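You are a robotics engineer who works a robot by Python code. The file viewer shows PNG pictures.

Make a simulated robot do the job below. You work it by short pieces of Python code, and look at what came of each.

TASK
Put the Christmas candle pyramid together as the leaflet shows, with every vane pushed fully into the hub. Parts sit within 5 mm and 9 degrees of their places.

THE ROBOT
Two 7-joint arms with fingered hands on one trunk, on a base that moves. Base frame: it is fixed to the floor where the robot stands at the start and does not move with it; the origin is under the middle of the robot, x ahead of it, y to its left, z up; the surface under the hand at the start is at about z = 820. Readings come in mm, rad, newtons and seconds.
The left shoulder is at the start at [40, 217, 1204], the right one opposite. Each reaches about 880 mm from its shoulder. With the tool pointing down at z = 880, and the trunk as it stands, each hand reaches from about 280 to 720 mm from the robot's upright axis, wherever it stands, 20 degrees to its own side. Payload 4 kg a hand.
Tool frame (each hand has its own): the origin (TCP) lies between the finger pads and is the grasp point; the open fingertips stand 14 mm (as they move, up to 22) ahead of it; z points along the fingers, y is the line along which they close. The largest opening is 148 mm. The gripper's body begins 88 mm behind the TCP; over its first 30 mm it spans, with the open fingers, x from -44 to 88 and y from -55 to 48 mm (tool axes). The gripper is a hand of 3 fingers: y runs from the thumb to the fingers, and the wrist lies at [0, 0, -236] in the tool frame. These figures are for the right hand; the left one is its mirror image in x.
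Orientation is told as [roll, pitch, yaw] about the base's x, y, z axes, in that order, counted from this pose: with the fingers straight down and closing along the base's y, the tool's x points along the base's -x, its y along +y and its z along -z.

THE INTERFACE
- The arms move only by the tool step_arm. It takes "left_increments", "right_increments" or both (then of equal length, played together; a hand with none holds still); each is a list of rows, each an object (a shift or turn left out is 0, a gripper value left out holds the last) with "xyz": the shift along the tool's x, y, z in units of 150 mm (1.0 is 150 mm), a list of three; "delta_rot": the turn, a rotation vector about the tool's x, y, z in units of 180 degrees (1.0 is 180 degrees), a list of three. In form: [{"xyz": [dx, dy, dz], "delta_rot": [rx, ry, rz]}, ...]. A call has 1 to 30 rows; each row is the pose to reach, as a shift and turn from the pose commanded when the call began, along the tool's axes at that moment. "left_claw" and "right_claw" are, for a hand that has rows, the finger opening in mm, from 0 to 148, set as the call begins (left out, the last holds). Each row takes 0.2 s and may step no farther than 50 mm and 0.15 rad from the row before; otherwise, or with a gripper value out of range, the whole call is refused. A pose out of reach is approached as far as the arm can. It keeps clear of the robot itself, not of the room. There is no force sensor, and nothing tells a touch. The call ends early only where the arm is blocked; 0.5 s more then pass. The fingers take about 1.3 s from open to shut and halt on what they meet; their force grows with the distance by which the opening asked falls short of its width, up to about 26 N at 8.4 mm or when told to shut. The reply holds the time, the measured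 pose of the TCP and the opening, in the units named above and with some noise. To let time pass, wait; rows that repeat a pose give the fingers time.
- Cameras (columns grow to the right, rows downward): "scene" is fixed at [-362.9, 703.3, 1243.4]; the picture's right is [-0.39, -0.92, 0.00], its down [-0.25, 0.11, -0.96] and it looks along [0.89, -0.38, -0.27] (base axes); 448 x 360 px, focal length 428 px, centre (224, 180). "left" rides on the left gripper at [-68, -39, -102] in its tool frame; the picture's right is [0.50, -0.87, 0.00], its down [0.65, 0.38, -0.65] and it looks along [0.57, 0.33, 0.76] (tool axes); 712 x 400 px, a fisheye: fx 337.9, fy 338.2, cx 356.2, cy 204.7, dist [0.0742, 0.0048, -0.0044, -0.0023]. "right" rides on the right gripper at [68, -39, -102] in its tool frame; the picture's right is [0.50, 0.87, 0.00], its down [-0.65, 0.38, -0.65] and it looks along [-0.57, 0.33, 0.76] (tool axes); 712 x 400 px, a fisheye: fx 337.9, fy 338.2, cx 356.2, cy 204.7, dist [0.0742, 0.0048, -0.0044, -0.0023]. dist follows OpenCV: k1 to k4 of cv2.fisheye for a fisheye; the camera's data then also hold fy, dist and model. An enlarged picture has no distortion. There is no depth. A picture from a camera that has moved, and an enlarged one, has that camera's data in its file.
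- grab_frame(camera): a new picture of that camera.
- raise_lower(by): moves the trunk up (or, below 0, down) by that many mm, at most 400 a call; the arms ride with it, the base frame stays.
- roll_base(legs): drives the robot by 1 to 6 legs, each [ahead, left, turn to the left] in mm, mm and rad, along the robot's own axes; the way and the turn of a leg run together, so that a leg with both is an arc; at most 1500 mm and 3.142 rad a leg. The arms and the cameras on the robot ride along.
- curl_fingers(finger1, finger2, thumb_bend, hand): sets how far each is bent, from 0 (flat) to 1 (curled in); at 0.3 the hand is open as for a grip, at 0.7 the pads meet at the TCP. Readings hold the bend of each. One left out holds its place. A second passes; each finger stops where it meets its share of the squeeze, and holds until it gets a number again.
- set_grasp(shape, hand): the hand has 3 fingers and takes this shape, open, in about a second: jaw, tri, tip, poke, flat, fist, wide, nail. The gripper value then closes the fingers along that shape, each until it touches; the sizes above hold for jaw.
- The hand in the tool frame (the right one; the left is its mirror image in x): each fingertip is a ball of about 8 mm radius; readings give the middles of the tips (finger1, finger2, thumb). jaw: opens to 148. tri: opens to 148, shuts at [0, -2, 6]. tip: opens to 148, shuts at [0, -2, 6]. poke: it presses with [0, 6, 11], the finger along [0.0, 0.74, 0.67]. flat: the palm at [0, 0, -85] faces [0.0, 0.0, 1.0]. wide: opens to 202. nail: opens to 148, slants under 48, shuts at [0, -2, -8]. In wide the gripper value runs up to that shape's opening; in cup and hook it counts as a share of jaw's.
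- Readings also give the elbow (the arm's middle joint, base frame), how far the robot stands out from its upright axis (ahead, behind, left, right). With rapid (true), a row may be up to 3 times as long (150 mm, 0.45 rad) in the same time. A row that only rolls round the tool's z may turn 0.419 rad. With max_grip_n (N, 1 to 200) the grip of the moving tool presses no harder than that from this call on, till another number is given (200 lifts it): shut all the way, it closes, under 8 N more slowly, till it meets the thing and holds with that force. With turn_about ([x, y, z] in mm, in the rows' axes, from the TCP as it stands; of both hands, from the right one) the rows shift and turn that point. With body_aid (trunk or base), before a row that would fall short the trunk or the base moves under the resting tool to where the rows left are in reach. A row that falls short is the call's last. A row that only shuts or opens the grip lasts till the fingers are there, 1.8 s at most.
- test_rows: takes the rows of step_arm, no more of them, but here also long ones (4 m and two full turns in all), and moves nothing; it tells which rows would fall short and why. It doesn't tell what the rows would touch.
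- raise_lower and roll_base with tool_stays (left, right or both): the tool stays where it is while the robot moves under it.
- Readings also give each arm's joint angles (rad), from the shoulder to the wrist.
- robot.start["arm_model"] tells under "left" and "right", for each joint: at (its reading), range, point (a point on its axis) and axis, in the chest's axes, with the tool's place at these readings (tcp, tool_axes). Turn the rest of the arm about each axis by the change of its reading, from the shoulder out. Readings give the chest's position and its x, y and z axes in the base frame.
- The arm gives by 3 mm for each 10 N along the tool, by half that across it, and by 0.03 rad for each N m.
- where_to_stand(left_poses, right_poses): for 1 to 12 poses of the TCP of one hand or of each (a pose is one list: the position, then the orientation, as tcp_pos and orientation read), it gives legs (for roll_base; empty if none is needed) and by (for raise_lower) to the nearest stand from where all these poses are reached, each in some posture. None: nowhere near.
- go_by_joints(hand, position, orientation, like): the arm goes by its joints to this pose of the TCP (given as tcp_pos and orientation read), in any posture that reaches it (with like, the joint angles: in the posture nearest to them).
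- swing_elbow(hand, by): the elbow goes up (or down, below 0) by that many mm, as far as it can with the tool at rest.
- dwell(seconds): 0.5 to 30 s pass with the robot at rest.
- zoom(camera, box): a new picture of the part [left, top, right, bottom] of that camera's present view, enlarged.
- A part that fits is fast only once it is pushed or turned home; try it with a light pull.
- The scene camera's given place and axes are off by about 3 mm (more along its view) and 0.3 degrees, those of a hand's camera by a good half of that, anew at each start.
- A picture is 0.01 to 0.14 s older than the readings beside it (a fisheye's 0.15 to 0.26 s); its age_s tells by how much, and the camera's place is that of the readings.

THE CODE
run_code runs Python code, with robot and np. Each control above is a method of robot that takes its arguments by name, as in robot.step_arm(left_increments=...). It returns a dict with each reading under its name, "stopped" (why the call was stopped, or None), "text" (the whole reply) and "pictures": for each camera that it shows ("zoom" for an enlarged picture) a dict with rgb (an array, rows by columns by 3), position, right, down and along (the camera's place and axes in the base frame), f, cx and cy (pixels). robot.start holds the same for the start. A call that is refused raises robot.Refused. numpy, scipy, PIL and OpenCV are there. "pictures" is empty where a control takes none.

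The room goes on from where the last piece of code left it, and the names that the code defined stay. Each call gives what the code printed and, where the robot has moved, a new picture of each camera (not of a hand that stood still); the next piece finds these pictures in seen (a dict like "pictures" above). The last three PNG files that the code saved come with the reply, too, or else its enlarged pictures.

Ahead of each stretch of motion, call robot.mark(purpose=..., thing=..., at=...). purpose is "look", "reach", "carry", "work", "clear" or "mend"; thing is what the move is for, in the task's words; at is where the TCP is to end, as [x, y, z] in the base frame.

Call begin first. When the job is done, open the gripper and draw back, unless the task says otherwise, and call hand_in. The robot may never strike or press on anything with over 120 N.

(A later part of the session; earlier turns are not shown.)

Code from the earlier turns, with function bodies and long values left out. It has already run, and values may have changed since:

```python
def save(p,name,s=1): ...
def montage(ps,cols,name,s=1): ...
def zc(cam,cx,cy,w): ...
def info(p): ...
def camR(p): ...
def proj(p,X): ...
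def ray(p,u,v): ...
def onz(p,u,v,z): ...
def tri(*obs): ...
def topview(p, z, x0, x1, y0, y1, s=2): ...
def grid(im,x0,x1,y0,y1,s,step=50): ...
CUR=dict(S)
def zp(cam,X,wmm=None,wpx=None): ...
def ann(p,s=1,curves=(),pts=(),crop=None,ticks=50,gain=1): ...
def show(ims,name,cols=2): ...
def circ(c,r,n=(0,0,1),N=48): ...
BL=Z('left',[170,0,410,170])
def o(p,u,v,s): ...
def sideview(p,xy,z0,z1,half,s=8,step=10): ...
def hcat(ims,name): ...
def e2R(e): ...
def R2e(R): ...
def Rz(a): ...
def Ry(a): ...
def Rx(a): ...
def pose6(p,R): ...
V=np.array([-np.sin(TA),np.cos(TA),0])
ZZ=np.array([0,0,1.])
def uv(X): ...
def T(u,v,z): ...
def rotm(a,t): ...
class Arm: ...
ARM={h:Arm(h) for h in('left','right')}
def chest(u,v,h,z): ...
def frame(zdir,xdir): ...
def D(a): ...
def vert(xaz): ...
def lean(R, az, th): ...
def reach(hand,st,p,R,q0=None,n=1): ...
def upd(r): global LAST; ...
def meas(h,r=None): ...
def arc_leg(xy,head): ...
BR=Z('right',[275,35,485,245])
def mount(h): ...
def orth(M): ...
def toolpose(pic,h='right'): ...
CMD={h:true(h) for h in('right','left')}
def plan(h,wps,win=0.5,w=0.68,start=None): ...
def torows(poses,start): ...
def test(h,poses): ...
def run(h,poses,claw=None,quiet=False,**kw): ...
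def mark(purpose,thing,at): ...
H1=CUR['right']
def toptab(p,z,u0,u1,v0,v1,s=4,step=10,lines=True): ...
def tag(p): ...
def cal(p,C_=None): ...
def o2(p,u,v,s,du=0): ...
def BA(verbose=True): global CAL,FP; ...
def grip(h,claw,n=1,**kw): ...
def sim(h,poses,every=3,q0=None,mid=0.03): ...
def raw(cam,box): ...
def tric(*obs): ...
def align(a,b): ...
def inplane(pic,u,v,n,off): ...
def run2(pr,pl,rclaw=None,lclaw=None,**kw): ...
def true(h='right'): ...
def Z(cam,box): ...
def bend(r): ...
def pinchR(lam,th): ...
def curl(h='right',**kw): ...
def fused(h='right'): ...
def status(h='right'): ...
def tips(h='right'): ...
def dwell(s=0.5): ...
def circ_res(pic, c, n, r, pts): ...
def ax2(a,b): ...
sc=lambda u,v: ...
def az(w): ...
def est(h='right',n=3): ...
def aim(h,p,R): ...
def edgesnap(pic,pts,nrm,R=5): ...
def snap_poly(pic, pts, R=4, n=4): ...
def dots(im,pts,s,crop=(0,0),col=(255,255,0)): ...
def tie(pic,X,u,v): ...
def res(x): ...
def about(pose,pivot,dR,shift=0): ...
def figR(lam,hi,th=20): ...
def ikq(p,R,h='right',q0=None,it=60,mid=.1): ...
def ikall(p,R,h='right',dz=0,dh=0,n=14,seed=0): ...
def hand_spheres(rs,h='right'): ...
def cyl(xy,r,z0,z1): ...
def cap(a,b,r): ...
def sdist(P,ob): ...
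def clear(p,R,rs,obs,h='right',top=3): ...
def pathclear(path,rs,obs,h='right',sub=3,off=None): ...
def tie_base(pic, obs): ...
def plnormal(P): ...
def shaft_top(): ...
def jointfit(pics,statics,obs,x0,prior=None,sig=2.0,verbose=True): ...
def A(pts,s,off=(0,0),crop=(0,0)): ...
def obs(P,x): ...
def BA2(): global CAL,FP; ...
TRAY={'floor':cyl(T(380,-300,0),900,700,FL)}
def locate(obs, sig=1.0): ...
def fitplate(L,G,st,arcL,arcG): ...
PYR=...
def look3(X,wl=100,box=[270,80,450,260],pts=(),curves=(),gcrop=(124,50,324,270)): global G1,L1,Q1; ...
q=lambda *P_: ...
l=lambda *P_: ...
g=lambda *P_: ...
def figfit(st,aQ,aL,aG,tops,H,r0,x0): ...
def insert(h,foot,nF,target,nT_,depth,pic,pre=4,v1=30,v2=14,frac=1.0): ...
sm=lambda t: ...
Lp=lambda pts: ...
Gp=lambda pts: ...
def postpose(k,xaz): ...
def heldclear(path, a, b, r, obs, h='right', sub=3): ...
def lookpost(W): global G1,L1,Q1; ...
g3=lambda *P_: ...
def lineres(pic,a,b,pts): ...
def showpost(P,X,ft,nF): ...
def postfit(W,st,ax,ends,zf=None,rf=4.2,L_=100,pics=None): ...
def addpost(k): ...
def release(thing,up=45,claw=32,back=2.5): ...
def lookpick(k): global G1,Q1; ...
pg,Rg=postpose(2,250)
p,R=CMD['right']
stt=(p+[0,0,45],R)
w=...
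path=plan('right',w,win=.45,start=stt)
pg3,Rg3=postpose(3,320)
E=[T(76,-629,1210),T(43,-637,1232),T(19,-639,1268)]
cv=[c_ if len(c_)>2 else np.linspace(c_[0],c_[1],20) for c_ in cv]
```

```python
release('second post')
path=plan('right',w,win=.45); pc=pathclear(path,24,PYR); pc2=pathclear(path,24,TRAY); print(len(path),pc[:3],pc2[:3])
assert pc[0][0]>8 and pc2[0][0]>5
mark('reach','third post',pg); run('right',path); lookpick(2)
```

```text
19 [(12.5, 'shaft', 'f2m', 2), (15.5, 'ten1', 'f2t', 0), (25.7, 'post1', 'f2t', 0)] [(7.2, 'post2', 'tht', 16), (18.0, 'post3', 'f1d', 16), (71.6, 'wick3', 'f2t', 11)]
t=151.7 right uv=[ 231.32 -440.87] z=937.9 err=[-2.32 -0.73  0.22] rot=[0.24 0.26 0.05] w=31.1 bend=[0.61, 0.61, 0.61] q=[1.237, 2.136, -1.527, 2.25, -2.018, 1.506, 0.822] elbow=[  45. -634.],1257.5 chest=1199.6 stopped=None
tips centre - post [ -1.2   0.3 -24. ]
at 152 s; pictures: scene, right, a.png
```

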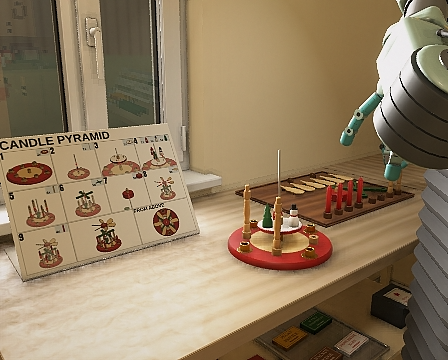

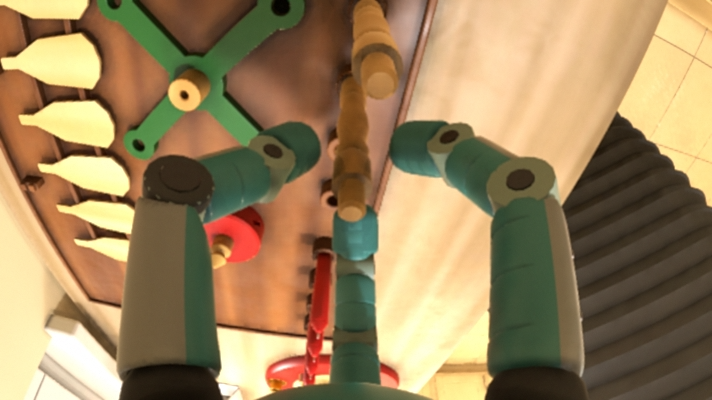

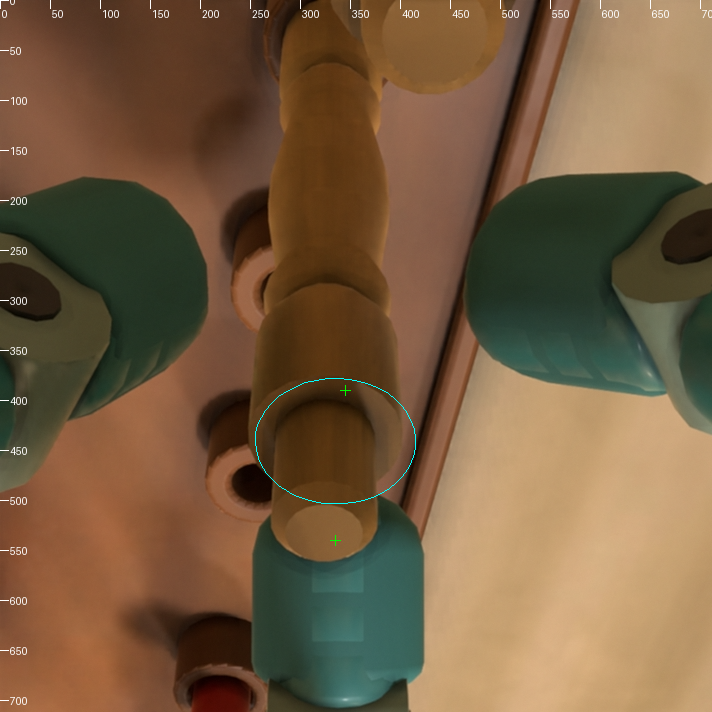

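```python
CRa=zp('right',T(337.7,-428,840),wmm=190); CRa2=zp('right',T(337.7,-428,850),wmm=60); HBa=zp('right',FP['hub']-[0,0,25],wmm=90)
grip('right',0); TRAY.pop('post2',None); ERP=np.array([-1.2,-0.9,2.0])
p,R=CMD['right']; ph=FP['w3']+[0,0,109.5+12]-ERP; Rh=vert(250)
w=[(p+[0,0,14],R,70),(p+[0,0,45],R,170),(T(234,-350,1050),R,230),(T(226,-180,1058),R,240),(T(165,-40,1030),R,240),(T(124,40,1002),Rh,200),(ph+[0,0,14],Rh,150),(ph,Rh,60)]
path=plan('right',w,win=.5); print(len(path))
pc=pathclear(path,16,PYR); hc=heldclear(path,(0,0,0),(0,0,102),8,{**PYR,**{k:v for k,v in TRAY.items() if k not in('pcup2','floor')}}); print(pc,hc)
r=test('right',path)
assert 'every row' in r['text'] and pc[0][0]>10 and hc[0][0]>8
mark('carry','third post',ph-[0,0,25])
run('right',path); lookpost(FP['w3'])
```

```text
t=153.1 right uv=[ 231.43 -440.8 ] z=937.7 err=[-2.23 -0.63  0.02] rot=[0.24 0.25 0.06] w=13.2 bend=[0.68, 0.68, 0.66] q=[1.237, 2.136, -1.529, 2.251, -2.018, 1.506, 0.822] elbow=[  45. -634.],1257.5 chest=1199.6 stopped=None
18
[(35.7, 'shaft', 'body', 17), (39.7, 'snow', 'f2t', 17), (66.5, 'ten2', 'f2m', 17), (70.5, 'post2', 'f2m', 17), (74.8, 'santa', 'thd', 17)] [(10.6, 'w3', 17), (22.3, 'wick3', 6), (24.4, 'wick2', 8), (25.2, 'wick1', 9), (26.0, 'pcup1', 0)]
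18 rows: every row is in reach
right fingertips at the last pose, as now bent (base frame): [[393.0, 140.0, 970.0], [396.0, 162.0, 970.0], [415.0, 149.0, 970.0]]
t=157.9 right uv=[120.9   45.96] z=973.5 err=[-2.01 -1.83  0.49] rot=[0.04 0.   0.  ] w=13.2 bend=[0.68, 0.68, 0.66] q=[1.37, 0.557, -1.276, 2.073, -2.47, 2.286, 1.792] elbow=[ 268. -183.],1148.6 chest=1202.6 stopped=None
at 158 s; pictures: scene, right, a.png, b.png
```

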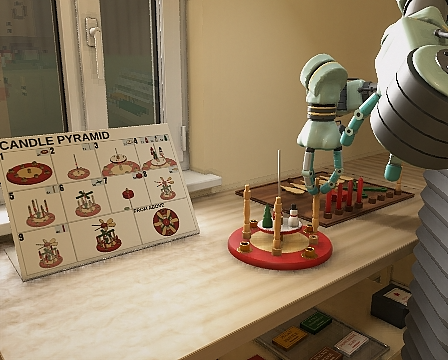

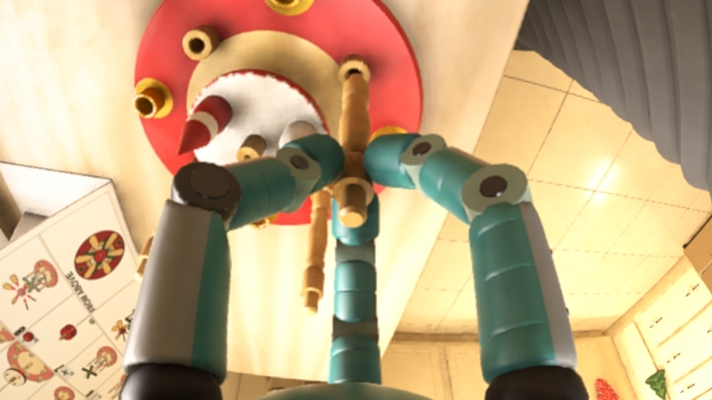

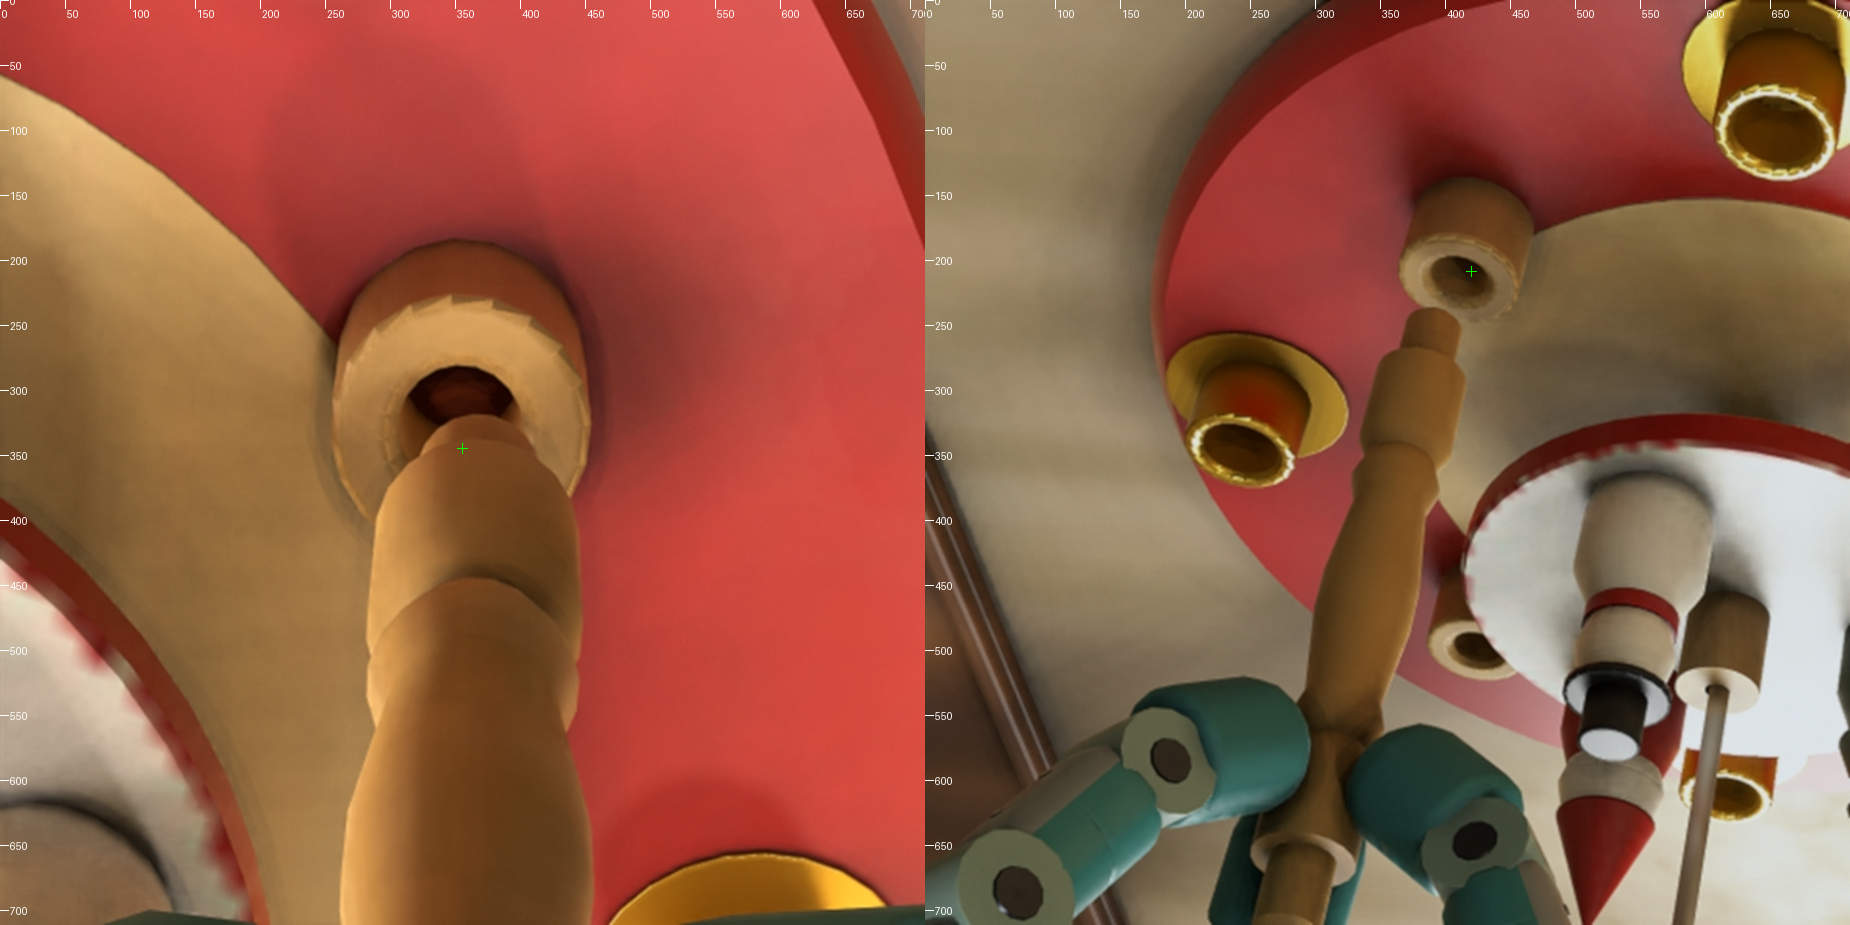

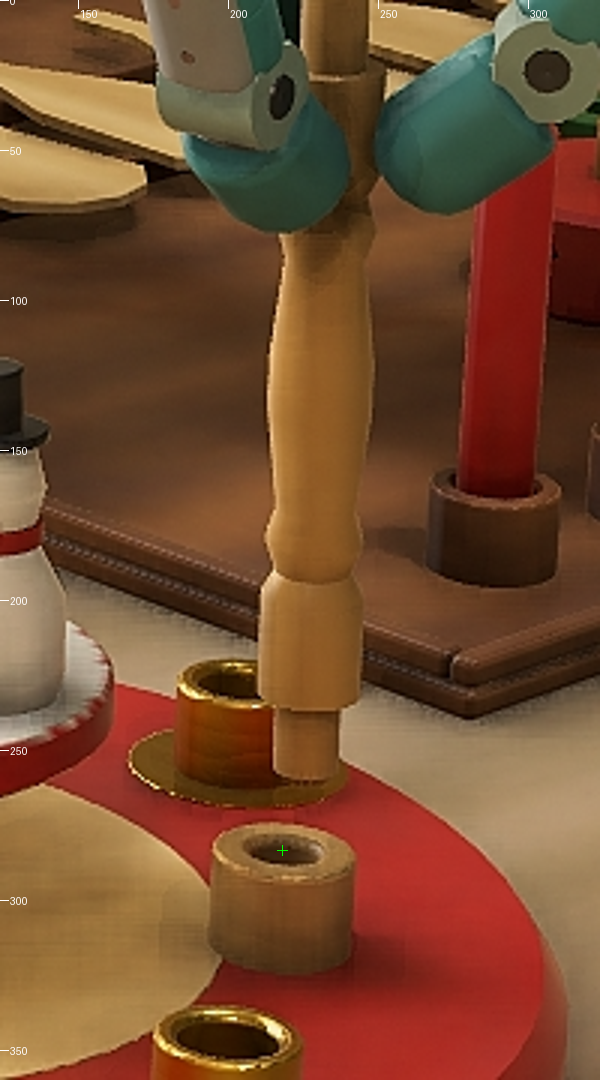

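```python
st={'w':[(0,*q(461,422)),(1,*l(1461,277)),(2,*g3(284,849))]}
P,X,ft,nF=postfit(FP['w3'],st,[(0,q((477,540),(474.5,630),(467.5,880))),(1,l((1431,335),(1414,400),(1363,620),(1303,858))),(2,g3((306,745),(310,650),(320.5,400),(334,30)))],[(2,g3(304,781)),(1,l(1436,307)),(0,q(477,414))])
d=ft-X['w']
if np.linalg.norm(d[:2])<4.5 and 10<d[2]<17:
    path=insert('right',ft,nF,X['w'],ZZ,14.5,P[0],v2=18); print(pathclear(path,16,PYR)[:2])
    run('right',path); lookpost(FP['w3'])
```

```text
rms 1.22 max 3.9 shifts [ 0.76 -0.52  1.67 -0.42  0.22 -1.25 -0.31  0.3  -0.3 ]
lat [-0.73 -2.15] gap 13.3 tilt [0.03 1.46] len 103.3 W err [ 1.43 -1.53 -1.08]
[(23.3, 'snow', 'f2t', 8), (35.0, 'shaft', 'body', 7)]
t=159.8 right uv=[122.24  46.26] z=948.4 err=[-1.46 -0.58  3.18] rot=[ 0.19 -0.05  0.07] w=13.9 bend=[0.68, 0.68, 0.66] q=[1.307, 0.574, -1.288, 2.096, -2.52, 2.231, 1.815] elbow=[ 268. -193.],1129.8 chest=1202.7 stopped=None
at 160 s; pictures: scene, right, a.png, b.png
```

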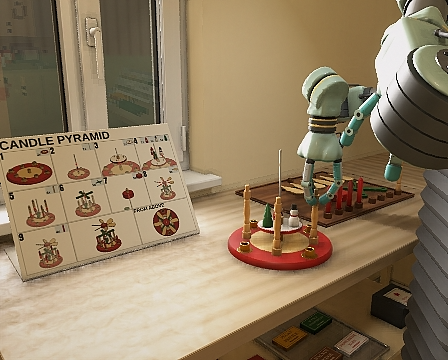

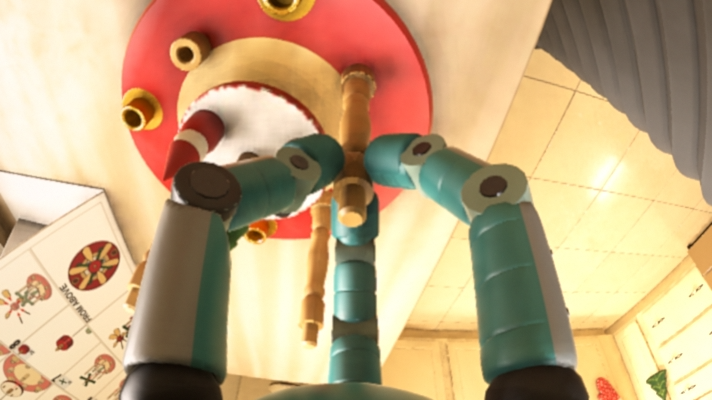

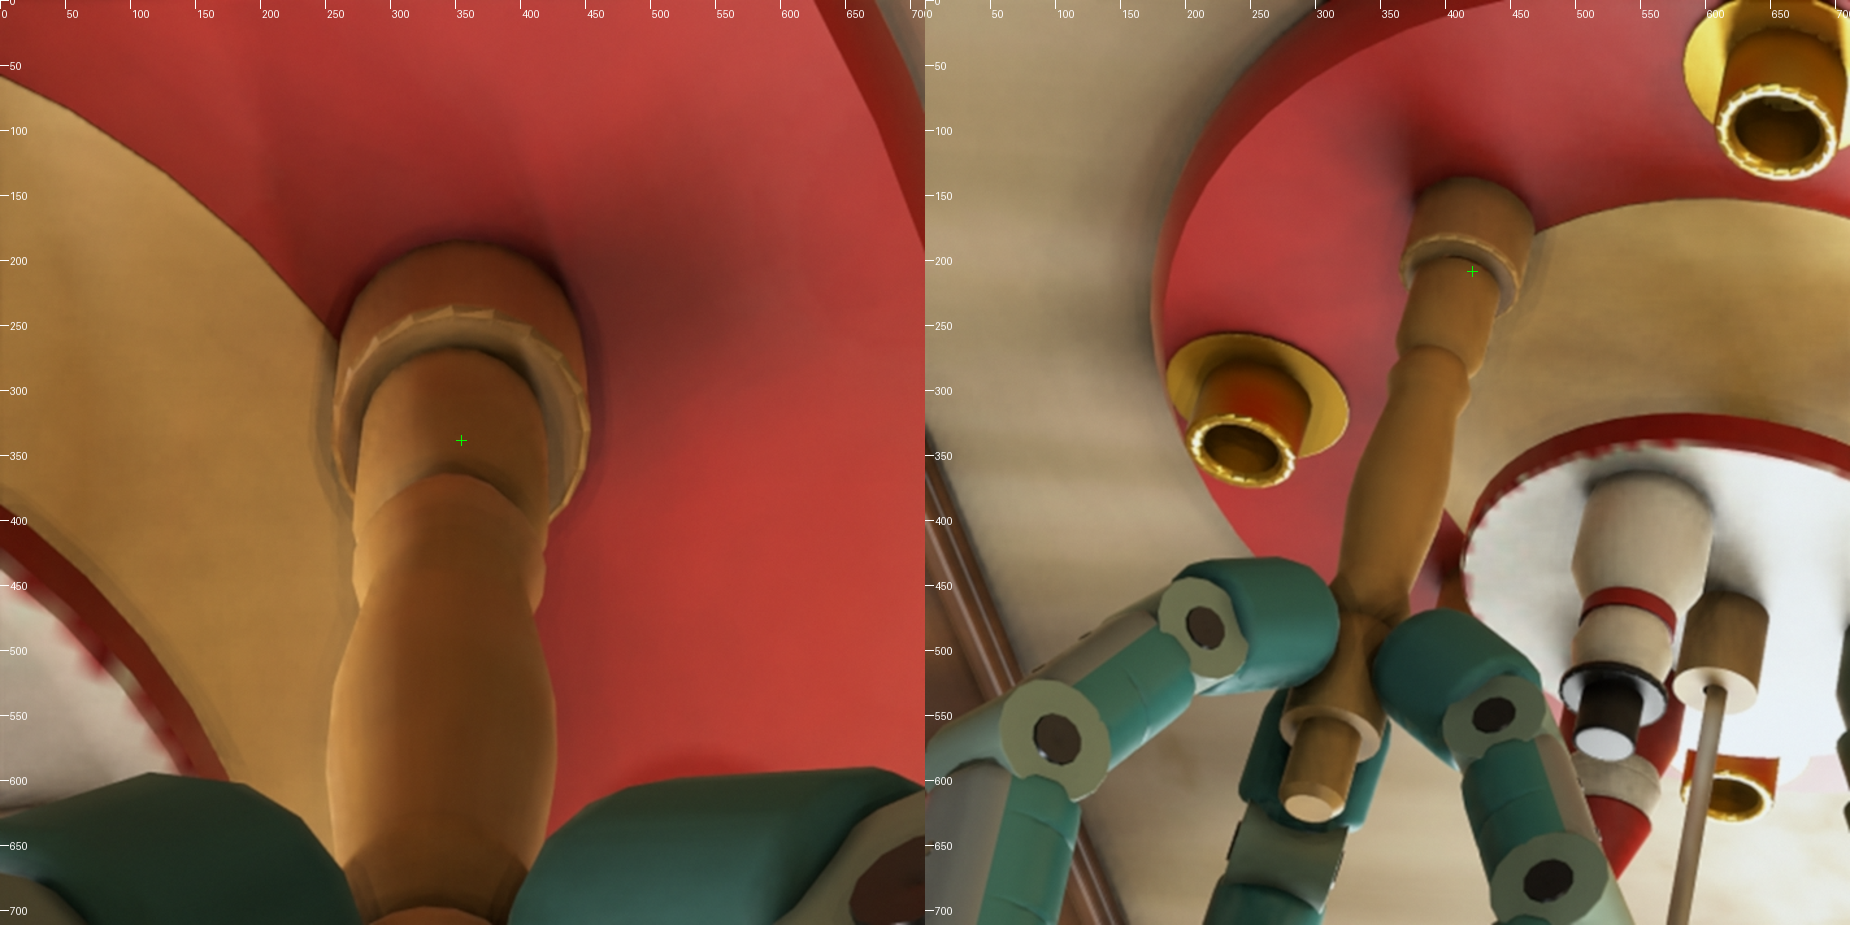

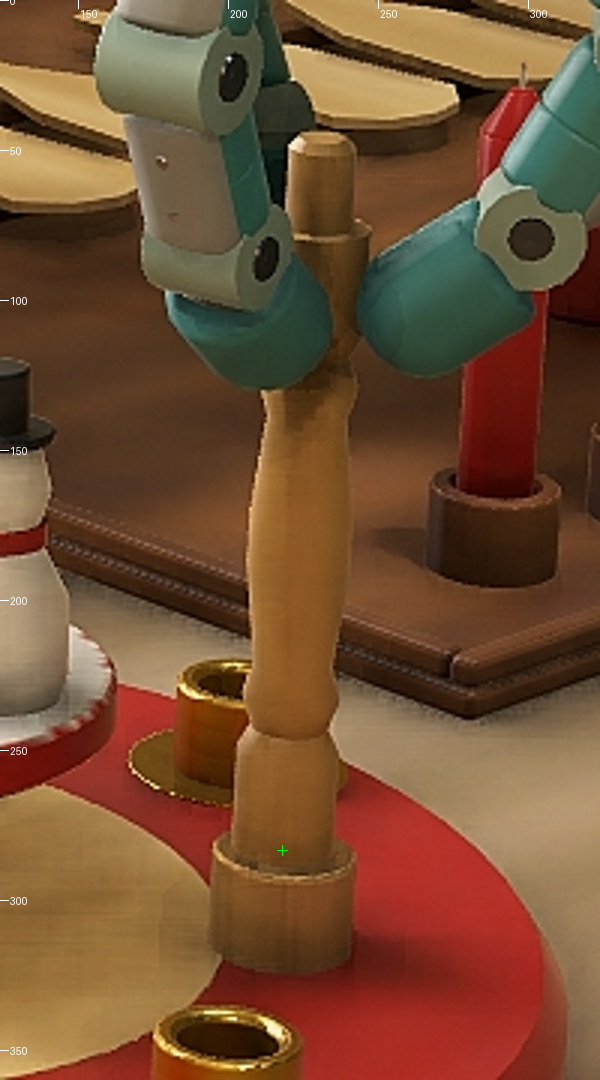

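```python
addpost(3); ERR=np.array([-2.0,-0.8,.2])
pg,Rg=postpose(3,310)
release('third post')
w=[(T(150,-15,1010),vert(255),200),(T(226,-180,1012),vert(275),240),(T(236,-440,1003),Rg,240),(pg+[0,0,50],Rg,200),(pg+[0,0,20],Rg,110),(pg,Rg,60)]
path=plan('right',w,win=.45); pc=pathclear(path,24,PYR); pc2=pathclear(path,24,TRAY); print(len(path),pc[:3],pc2[:3])
r=test('right',path)
assert 'every row' in r['text'] and pc[0][0]>8 and pc2[0][0]>5
mark('reach','fourth post',pg); run('right',path); lookpick(3)
```

```text
18 [(13.2, 'ten3', 'f2t', 0), (25.5, 'post3', 'f2t', 0), (47.6, 'shaft', 'body', 0)] [(7.2, 'post3', 'f2t', 15), (73.6, 'wick3', 'f1t', 8), (75.2, 'wick0', 'tht', 5)]
18 rows: every row is in reach
right fingertips at the last pose, as now bent (base frame): [[650.0, -362.0, 932.0], [617.0, -339.0, 932.0], [655.0, -322.0, 933.0]]
t=167.0 right uv=[ 232.68 -488.98] z=938.9 err=[-1.46 -1.55  1.1 ] rot=[ 0.19  0.05 -0.19] w=32.4 bend=[0.62, 0.61, 0.61] q=[1.419, 2.227, -1.607, 2.161, -2.079, 1.656, -0.468] elbow=[   5. -649.],1227.4 chest=1196.6 stopped=None
tips centre - post [  0.5  -0.7 -23.2]
at 167 s; pictures: scene, right, a.png
```

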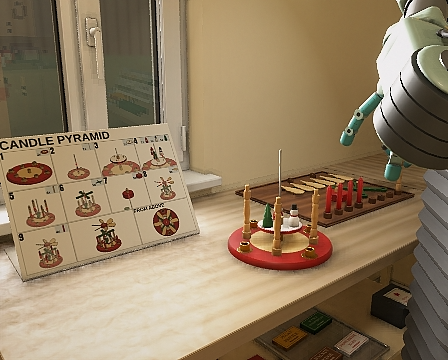

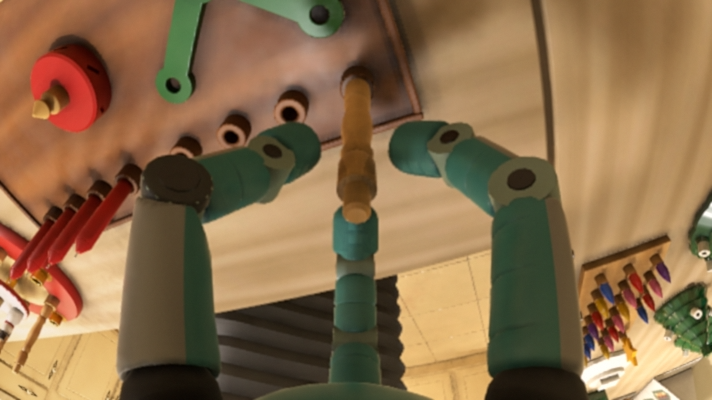

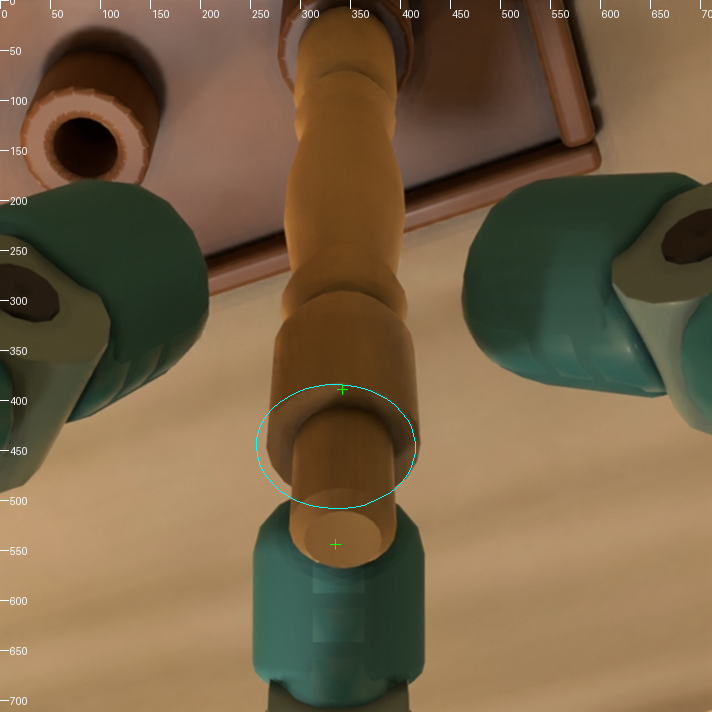

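```python
HBb=zp('right',FP['hub']-[0,0,30],wmm=100)
grip('right',0); TRAY.pop('post3',None); ERP=np.array([-1.5,-1.0,1.5])
p,R=CMD['right']; ph=FP['w0']+[0,0,110.5+12]-ERP; Rh=vert(310)
w=[(p+[0,0,14],R,70),(p+[0,0,45],R,170),(T(233,-360,1050),R,230),(T(232,-130,1058),R,240),(T(232,20,1010),Rh,220),(ph+[0,0,14],Rh,150),(ph,Rh,60)]
path=plan('right',w,win=.5); print(len(path))
pc=pathclear(path,16,PYR); hc=heldclear(path,(0,0,0),(0,0,103),8,{**PYR,**{k:v for k,v in TRAY.items() if k not in('pcup3','floor')}}); print(pc,hc)
r=test('right',path)
assert 'every row' in r['text'] and pc[0][0]>10 and hc[0][0]>8
mark('carry','fourth post',ph-[0,0,25])
run('right',path); lookpost(FP['w0'])
```

```text
t=168.3 right uv=[ 232.56 -489.16] z=938.8 err=[-1.53 -1.75  0.97] rot=[ 0.13  0.1  -0.2 ] w=10.2 bend=[0.67, 0.68, 0.67] q=[1.417, 2.227, -1.607, 2.161, -2.079, 1.656, -0.468] elbow=[   5. -649.],1227.4 chest=1196.6 stopped=None
19
[(22.6, 'shaft', 'body', 18), (36.7, 'santa', 'f2t', 18), (67.9, 'snow', 'f2d', 18), (68.3, 'ten3', 'f2m', 18), (72.0, 'post3', 'f2m', 18)] [(11.8, 'w0', 18), (20.6, 'wick3', 8), (20.9, 'wick0', 11), (22.4, 'wick2', 9), (23.2, 'santa', 17)]
19 rows: every row is in reach
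right fingertips at the last pose, as now bent (base frame): [[516.0, 157.0, 970.0], [498.0, 170.0, 970.0], [517.0, 180.0, 970.0]]
t=172.7 right uv=[231.2   38.96] z=975.4 err=[-2.38 -0.65  0.85] rot=[ 0.14 -0.05 -0.2 ] w=10.9 bend=[0.67, 0.68, 0.67] q=[1.389, 0.698, -1.253, 1.827, -2.471, 2.251, 0.384] elbow=[ 285. -235.],1153.3 chest=1198.5 stopped=None
at 173 s; pictures: scene, right, a.png, b.png
```

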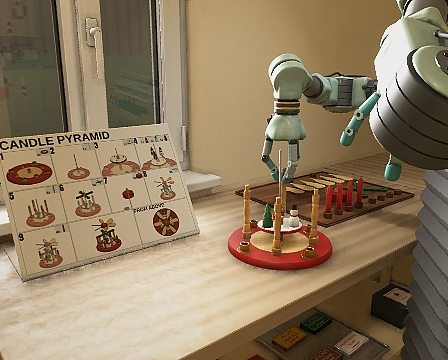

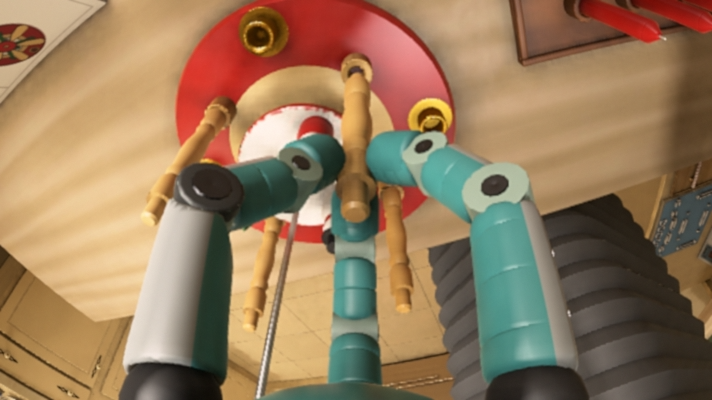

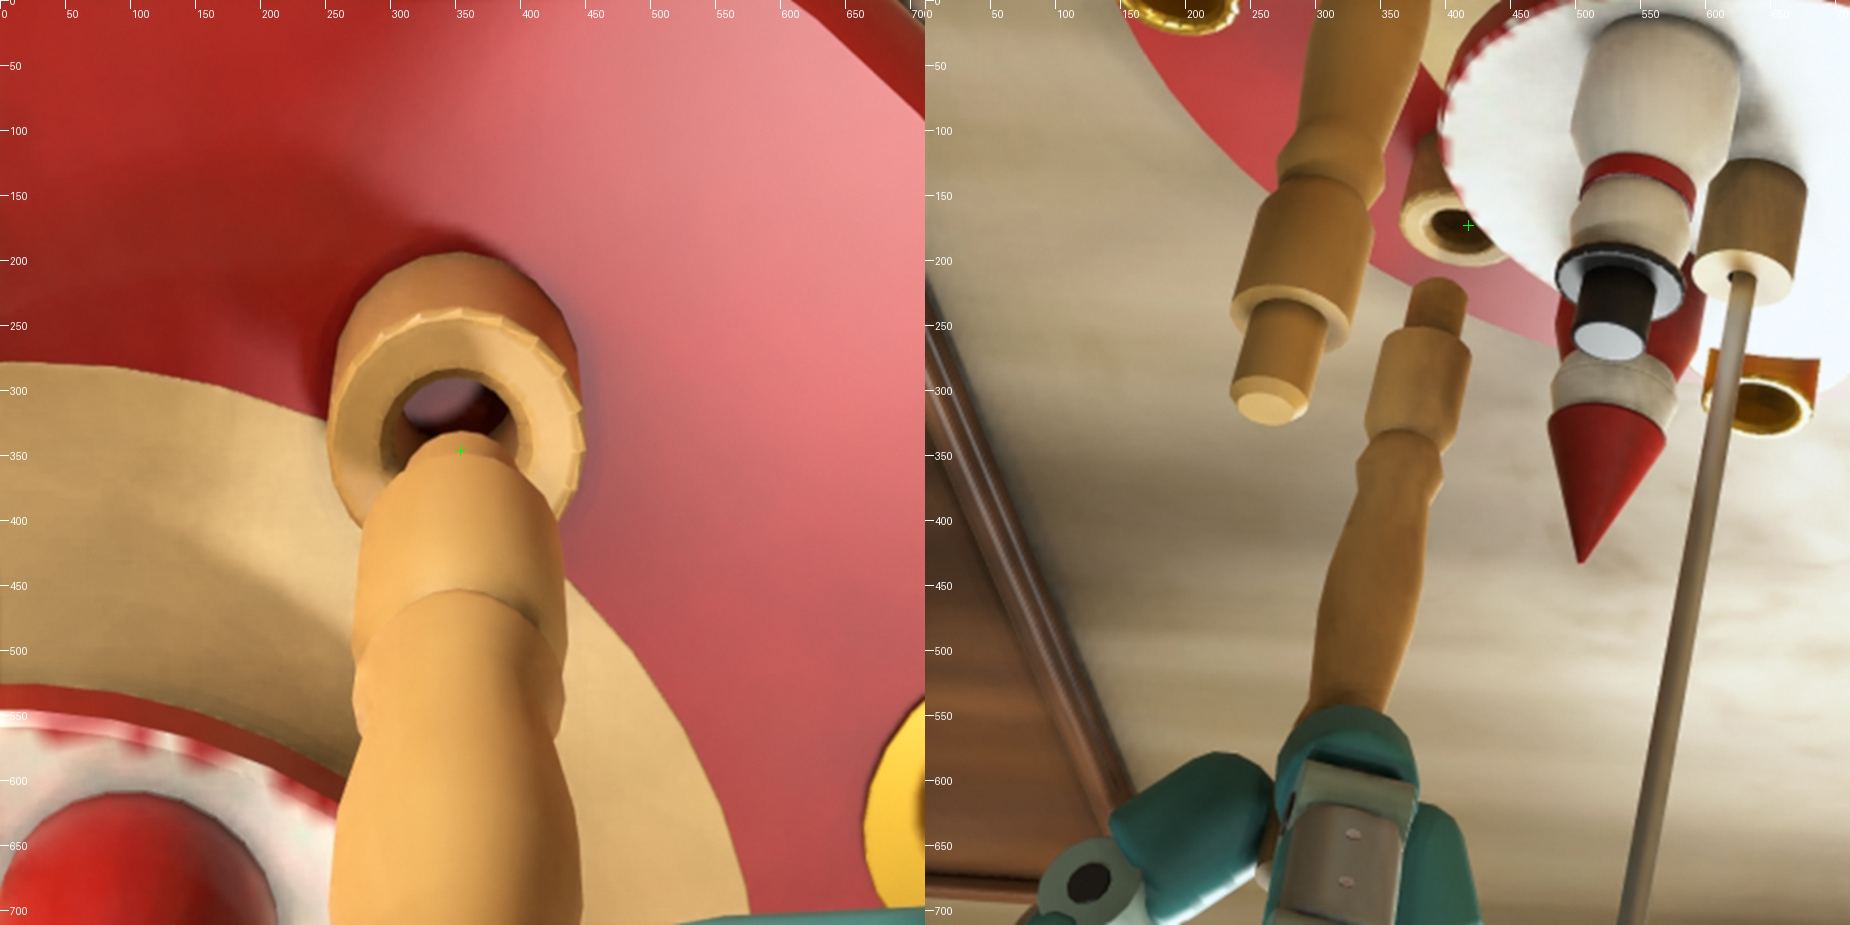

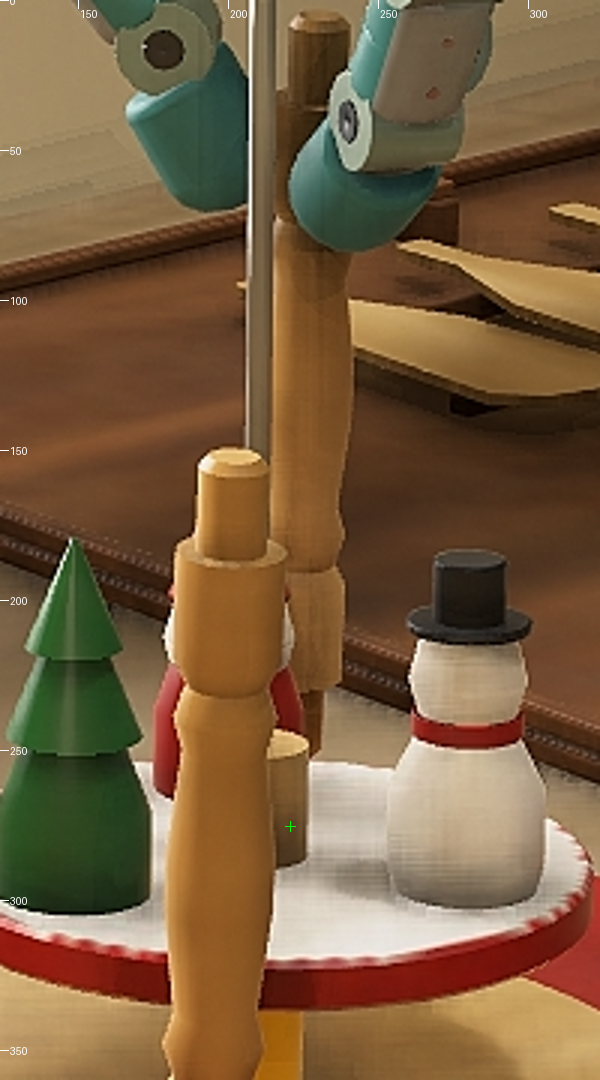

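```python
st={'w':[(0,*q(456,436)),(1,*l(1461,228)),(2,*g3(291.5,826))]}
P,X,ft,nF=postfit(FP['w0'],st,[(0,q((461,560),(460,640),(455.5,900))),(1,l((1438,305),(1420,380),(1369.5,610))),(2,g3((294.5,720),(298,640),(319,60)))],[(1,l(1443,277)),(0,q(461,430))],zf=104)
d=ft-X['w']
if np.linalg.norm(d[:2])<4.5 and 10<d[2]<17:
    path=insert('right',ft,nF,X['w'],ZZ,14.5,P[0],v2=18); print(pathclear(path,16,PYR)[:2])
    run('right',path); lookpost(FP['w0'])
```

```text
rms 0.68 max 1.8 shifts [ 0.64 -0.93  1.14 -0.54  0.7  -0.59 -0.1   0.2  -0.49]
lat [ 0.96 -0.68] gap 13.8 tilt [-0.45  0.42] len 104.1 W err [ 1.15 -0.58 -0.89]
[(17.0, 'santa', 'f2t', 9), (17.9, 'shaft', 'body', 5)]
t=174.8 right uv=[232.07  39.1 ] z=948.1 err=[-1.48 -0.17  1.77] rot=[-0.02 -0.06 -0.18] w=11.4 bend=[0.67, 0.68, 0.67] q=[1.326, 0.703, -1.25, 1.826, -2.485, 2.196, 0.401] elbow=[ 279. -237.],1139.4 chest=1198.5 stopped=None
at 175 s; pictures: scene, right, a.png, b.png
```

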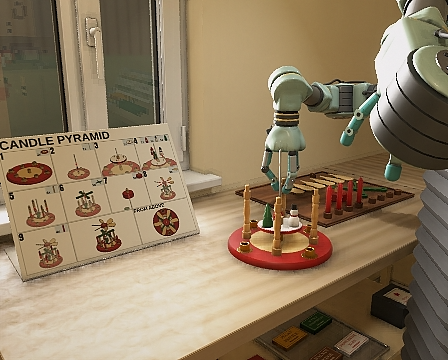

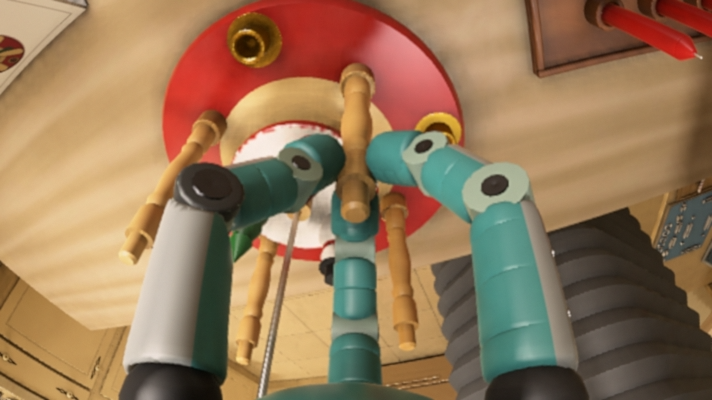

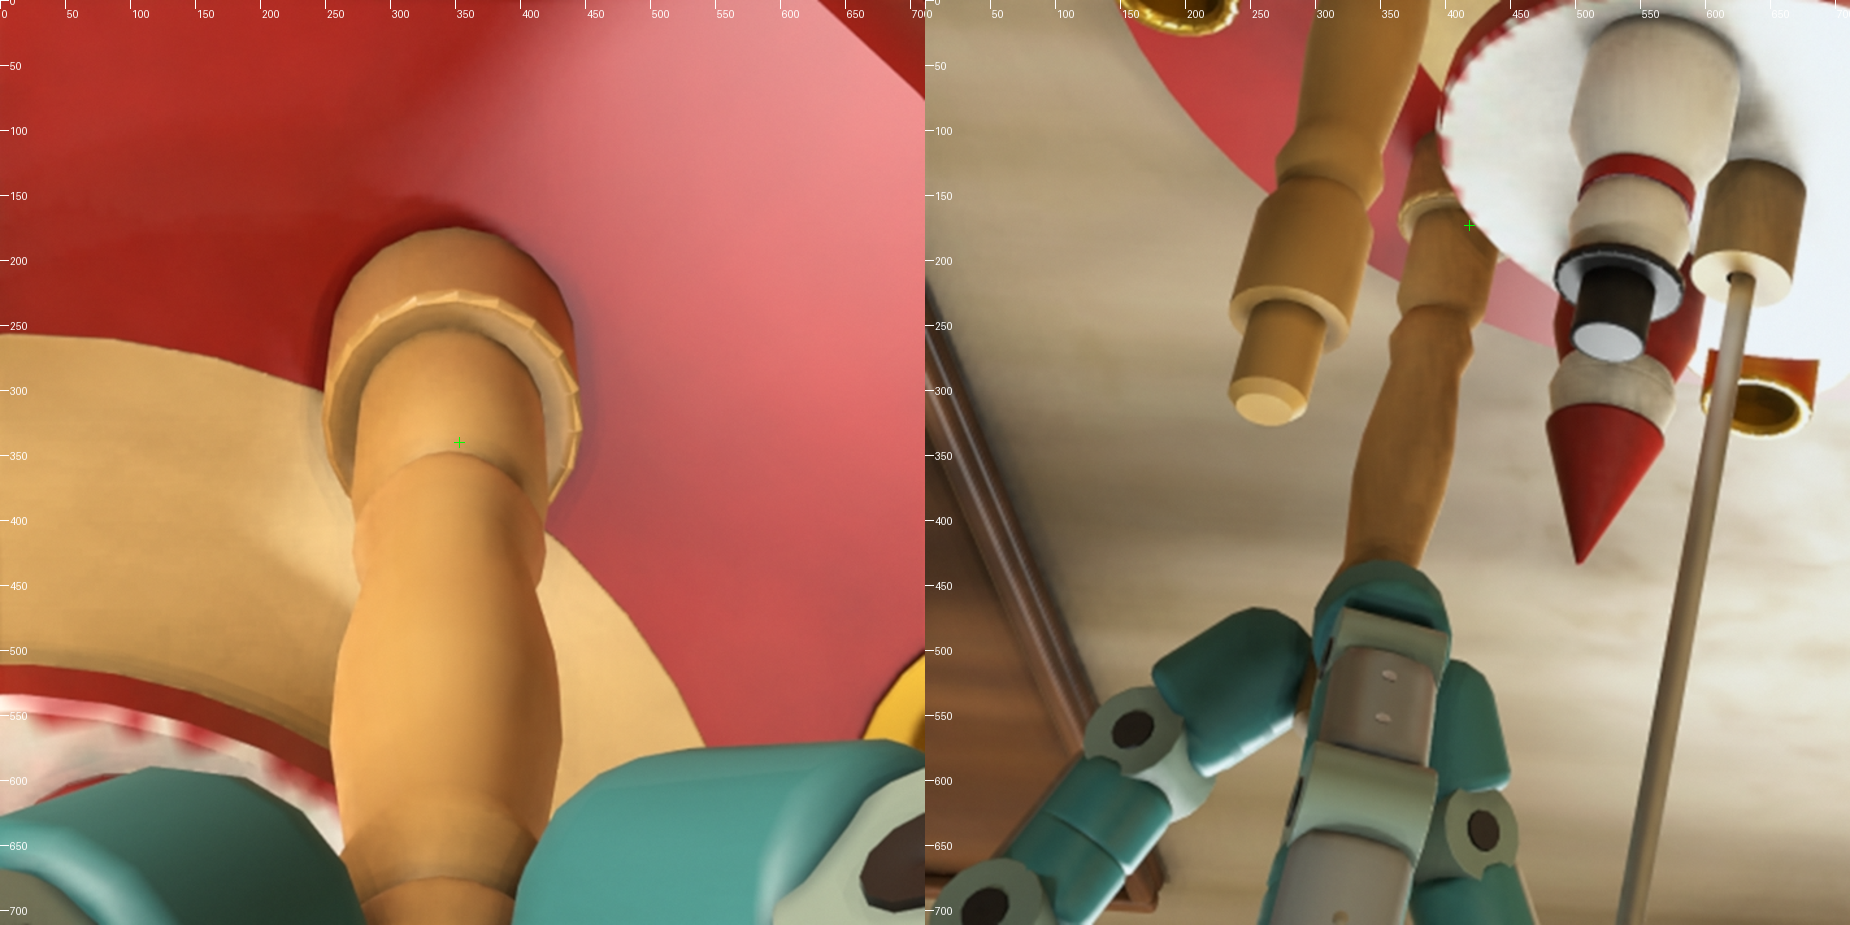

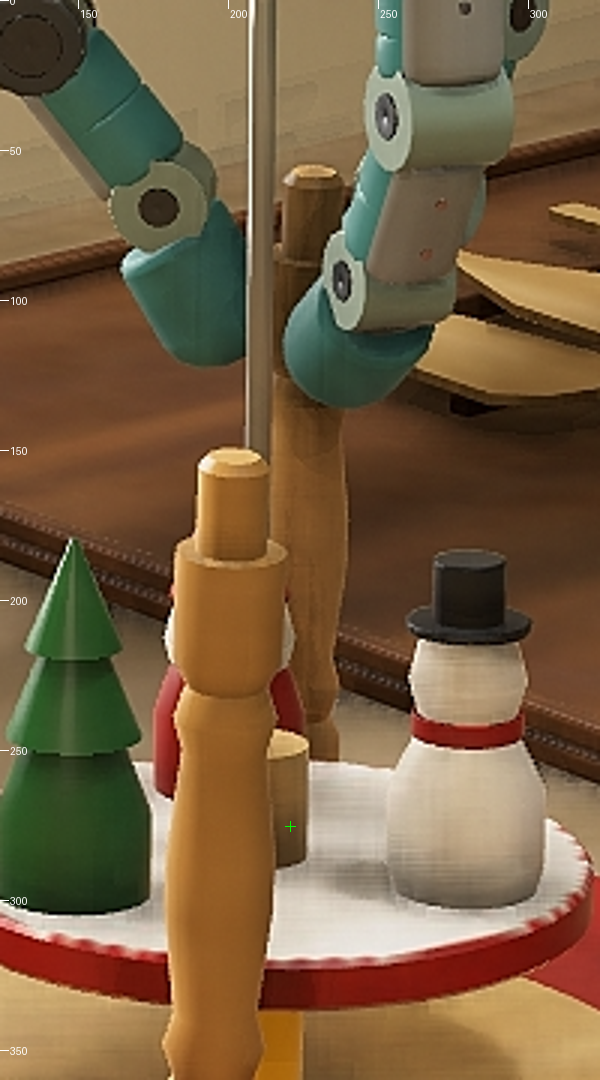

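```python
addpost(0)
print([k for k in FP])
XC=T(337.7,-428.1,835.2)
show([ann(cal(CRa),1.3,pts=[FP['x_far_l'],FP['x_far_r'],FP['x_near_r'],XC]),ann(cal(CRa2),1.3,curves=[circ(XC,10),circ(XC+[0,0,18],10)]),ann(cal(HBa),1.3,pts=[FP['hub']]),ann(cal(HBb),1.3,pts=[FP['hub']])],'a.png')
```

```text
['cand0', 'cand1', 'cand2', 'cand3', 'santa', 'snow', 'hub', 'post0', 'post1', 'post2', 'shaftTop', 'shaftBot', 'collar', 'pegA', 'x_far_l', 'x_far_r', 'traycorner', 'c', 'w0', 'w1', 'w2', 'w3', 'b0', 'b1', 'b2', 'b3', 'x_near_r', 'v3tab', 'v2tab', 'v3cl', 'v3cr', 'v4cl', 'v4cr', 'v3sr', 'v3sl', 'plate', 'pegB', 'post3']
at 175 s; pictures: a.png
```

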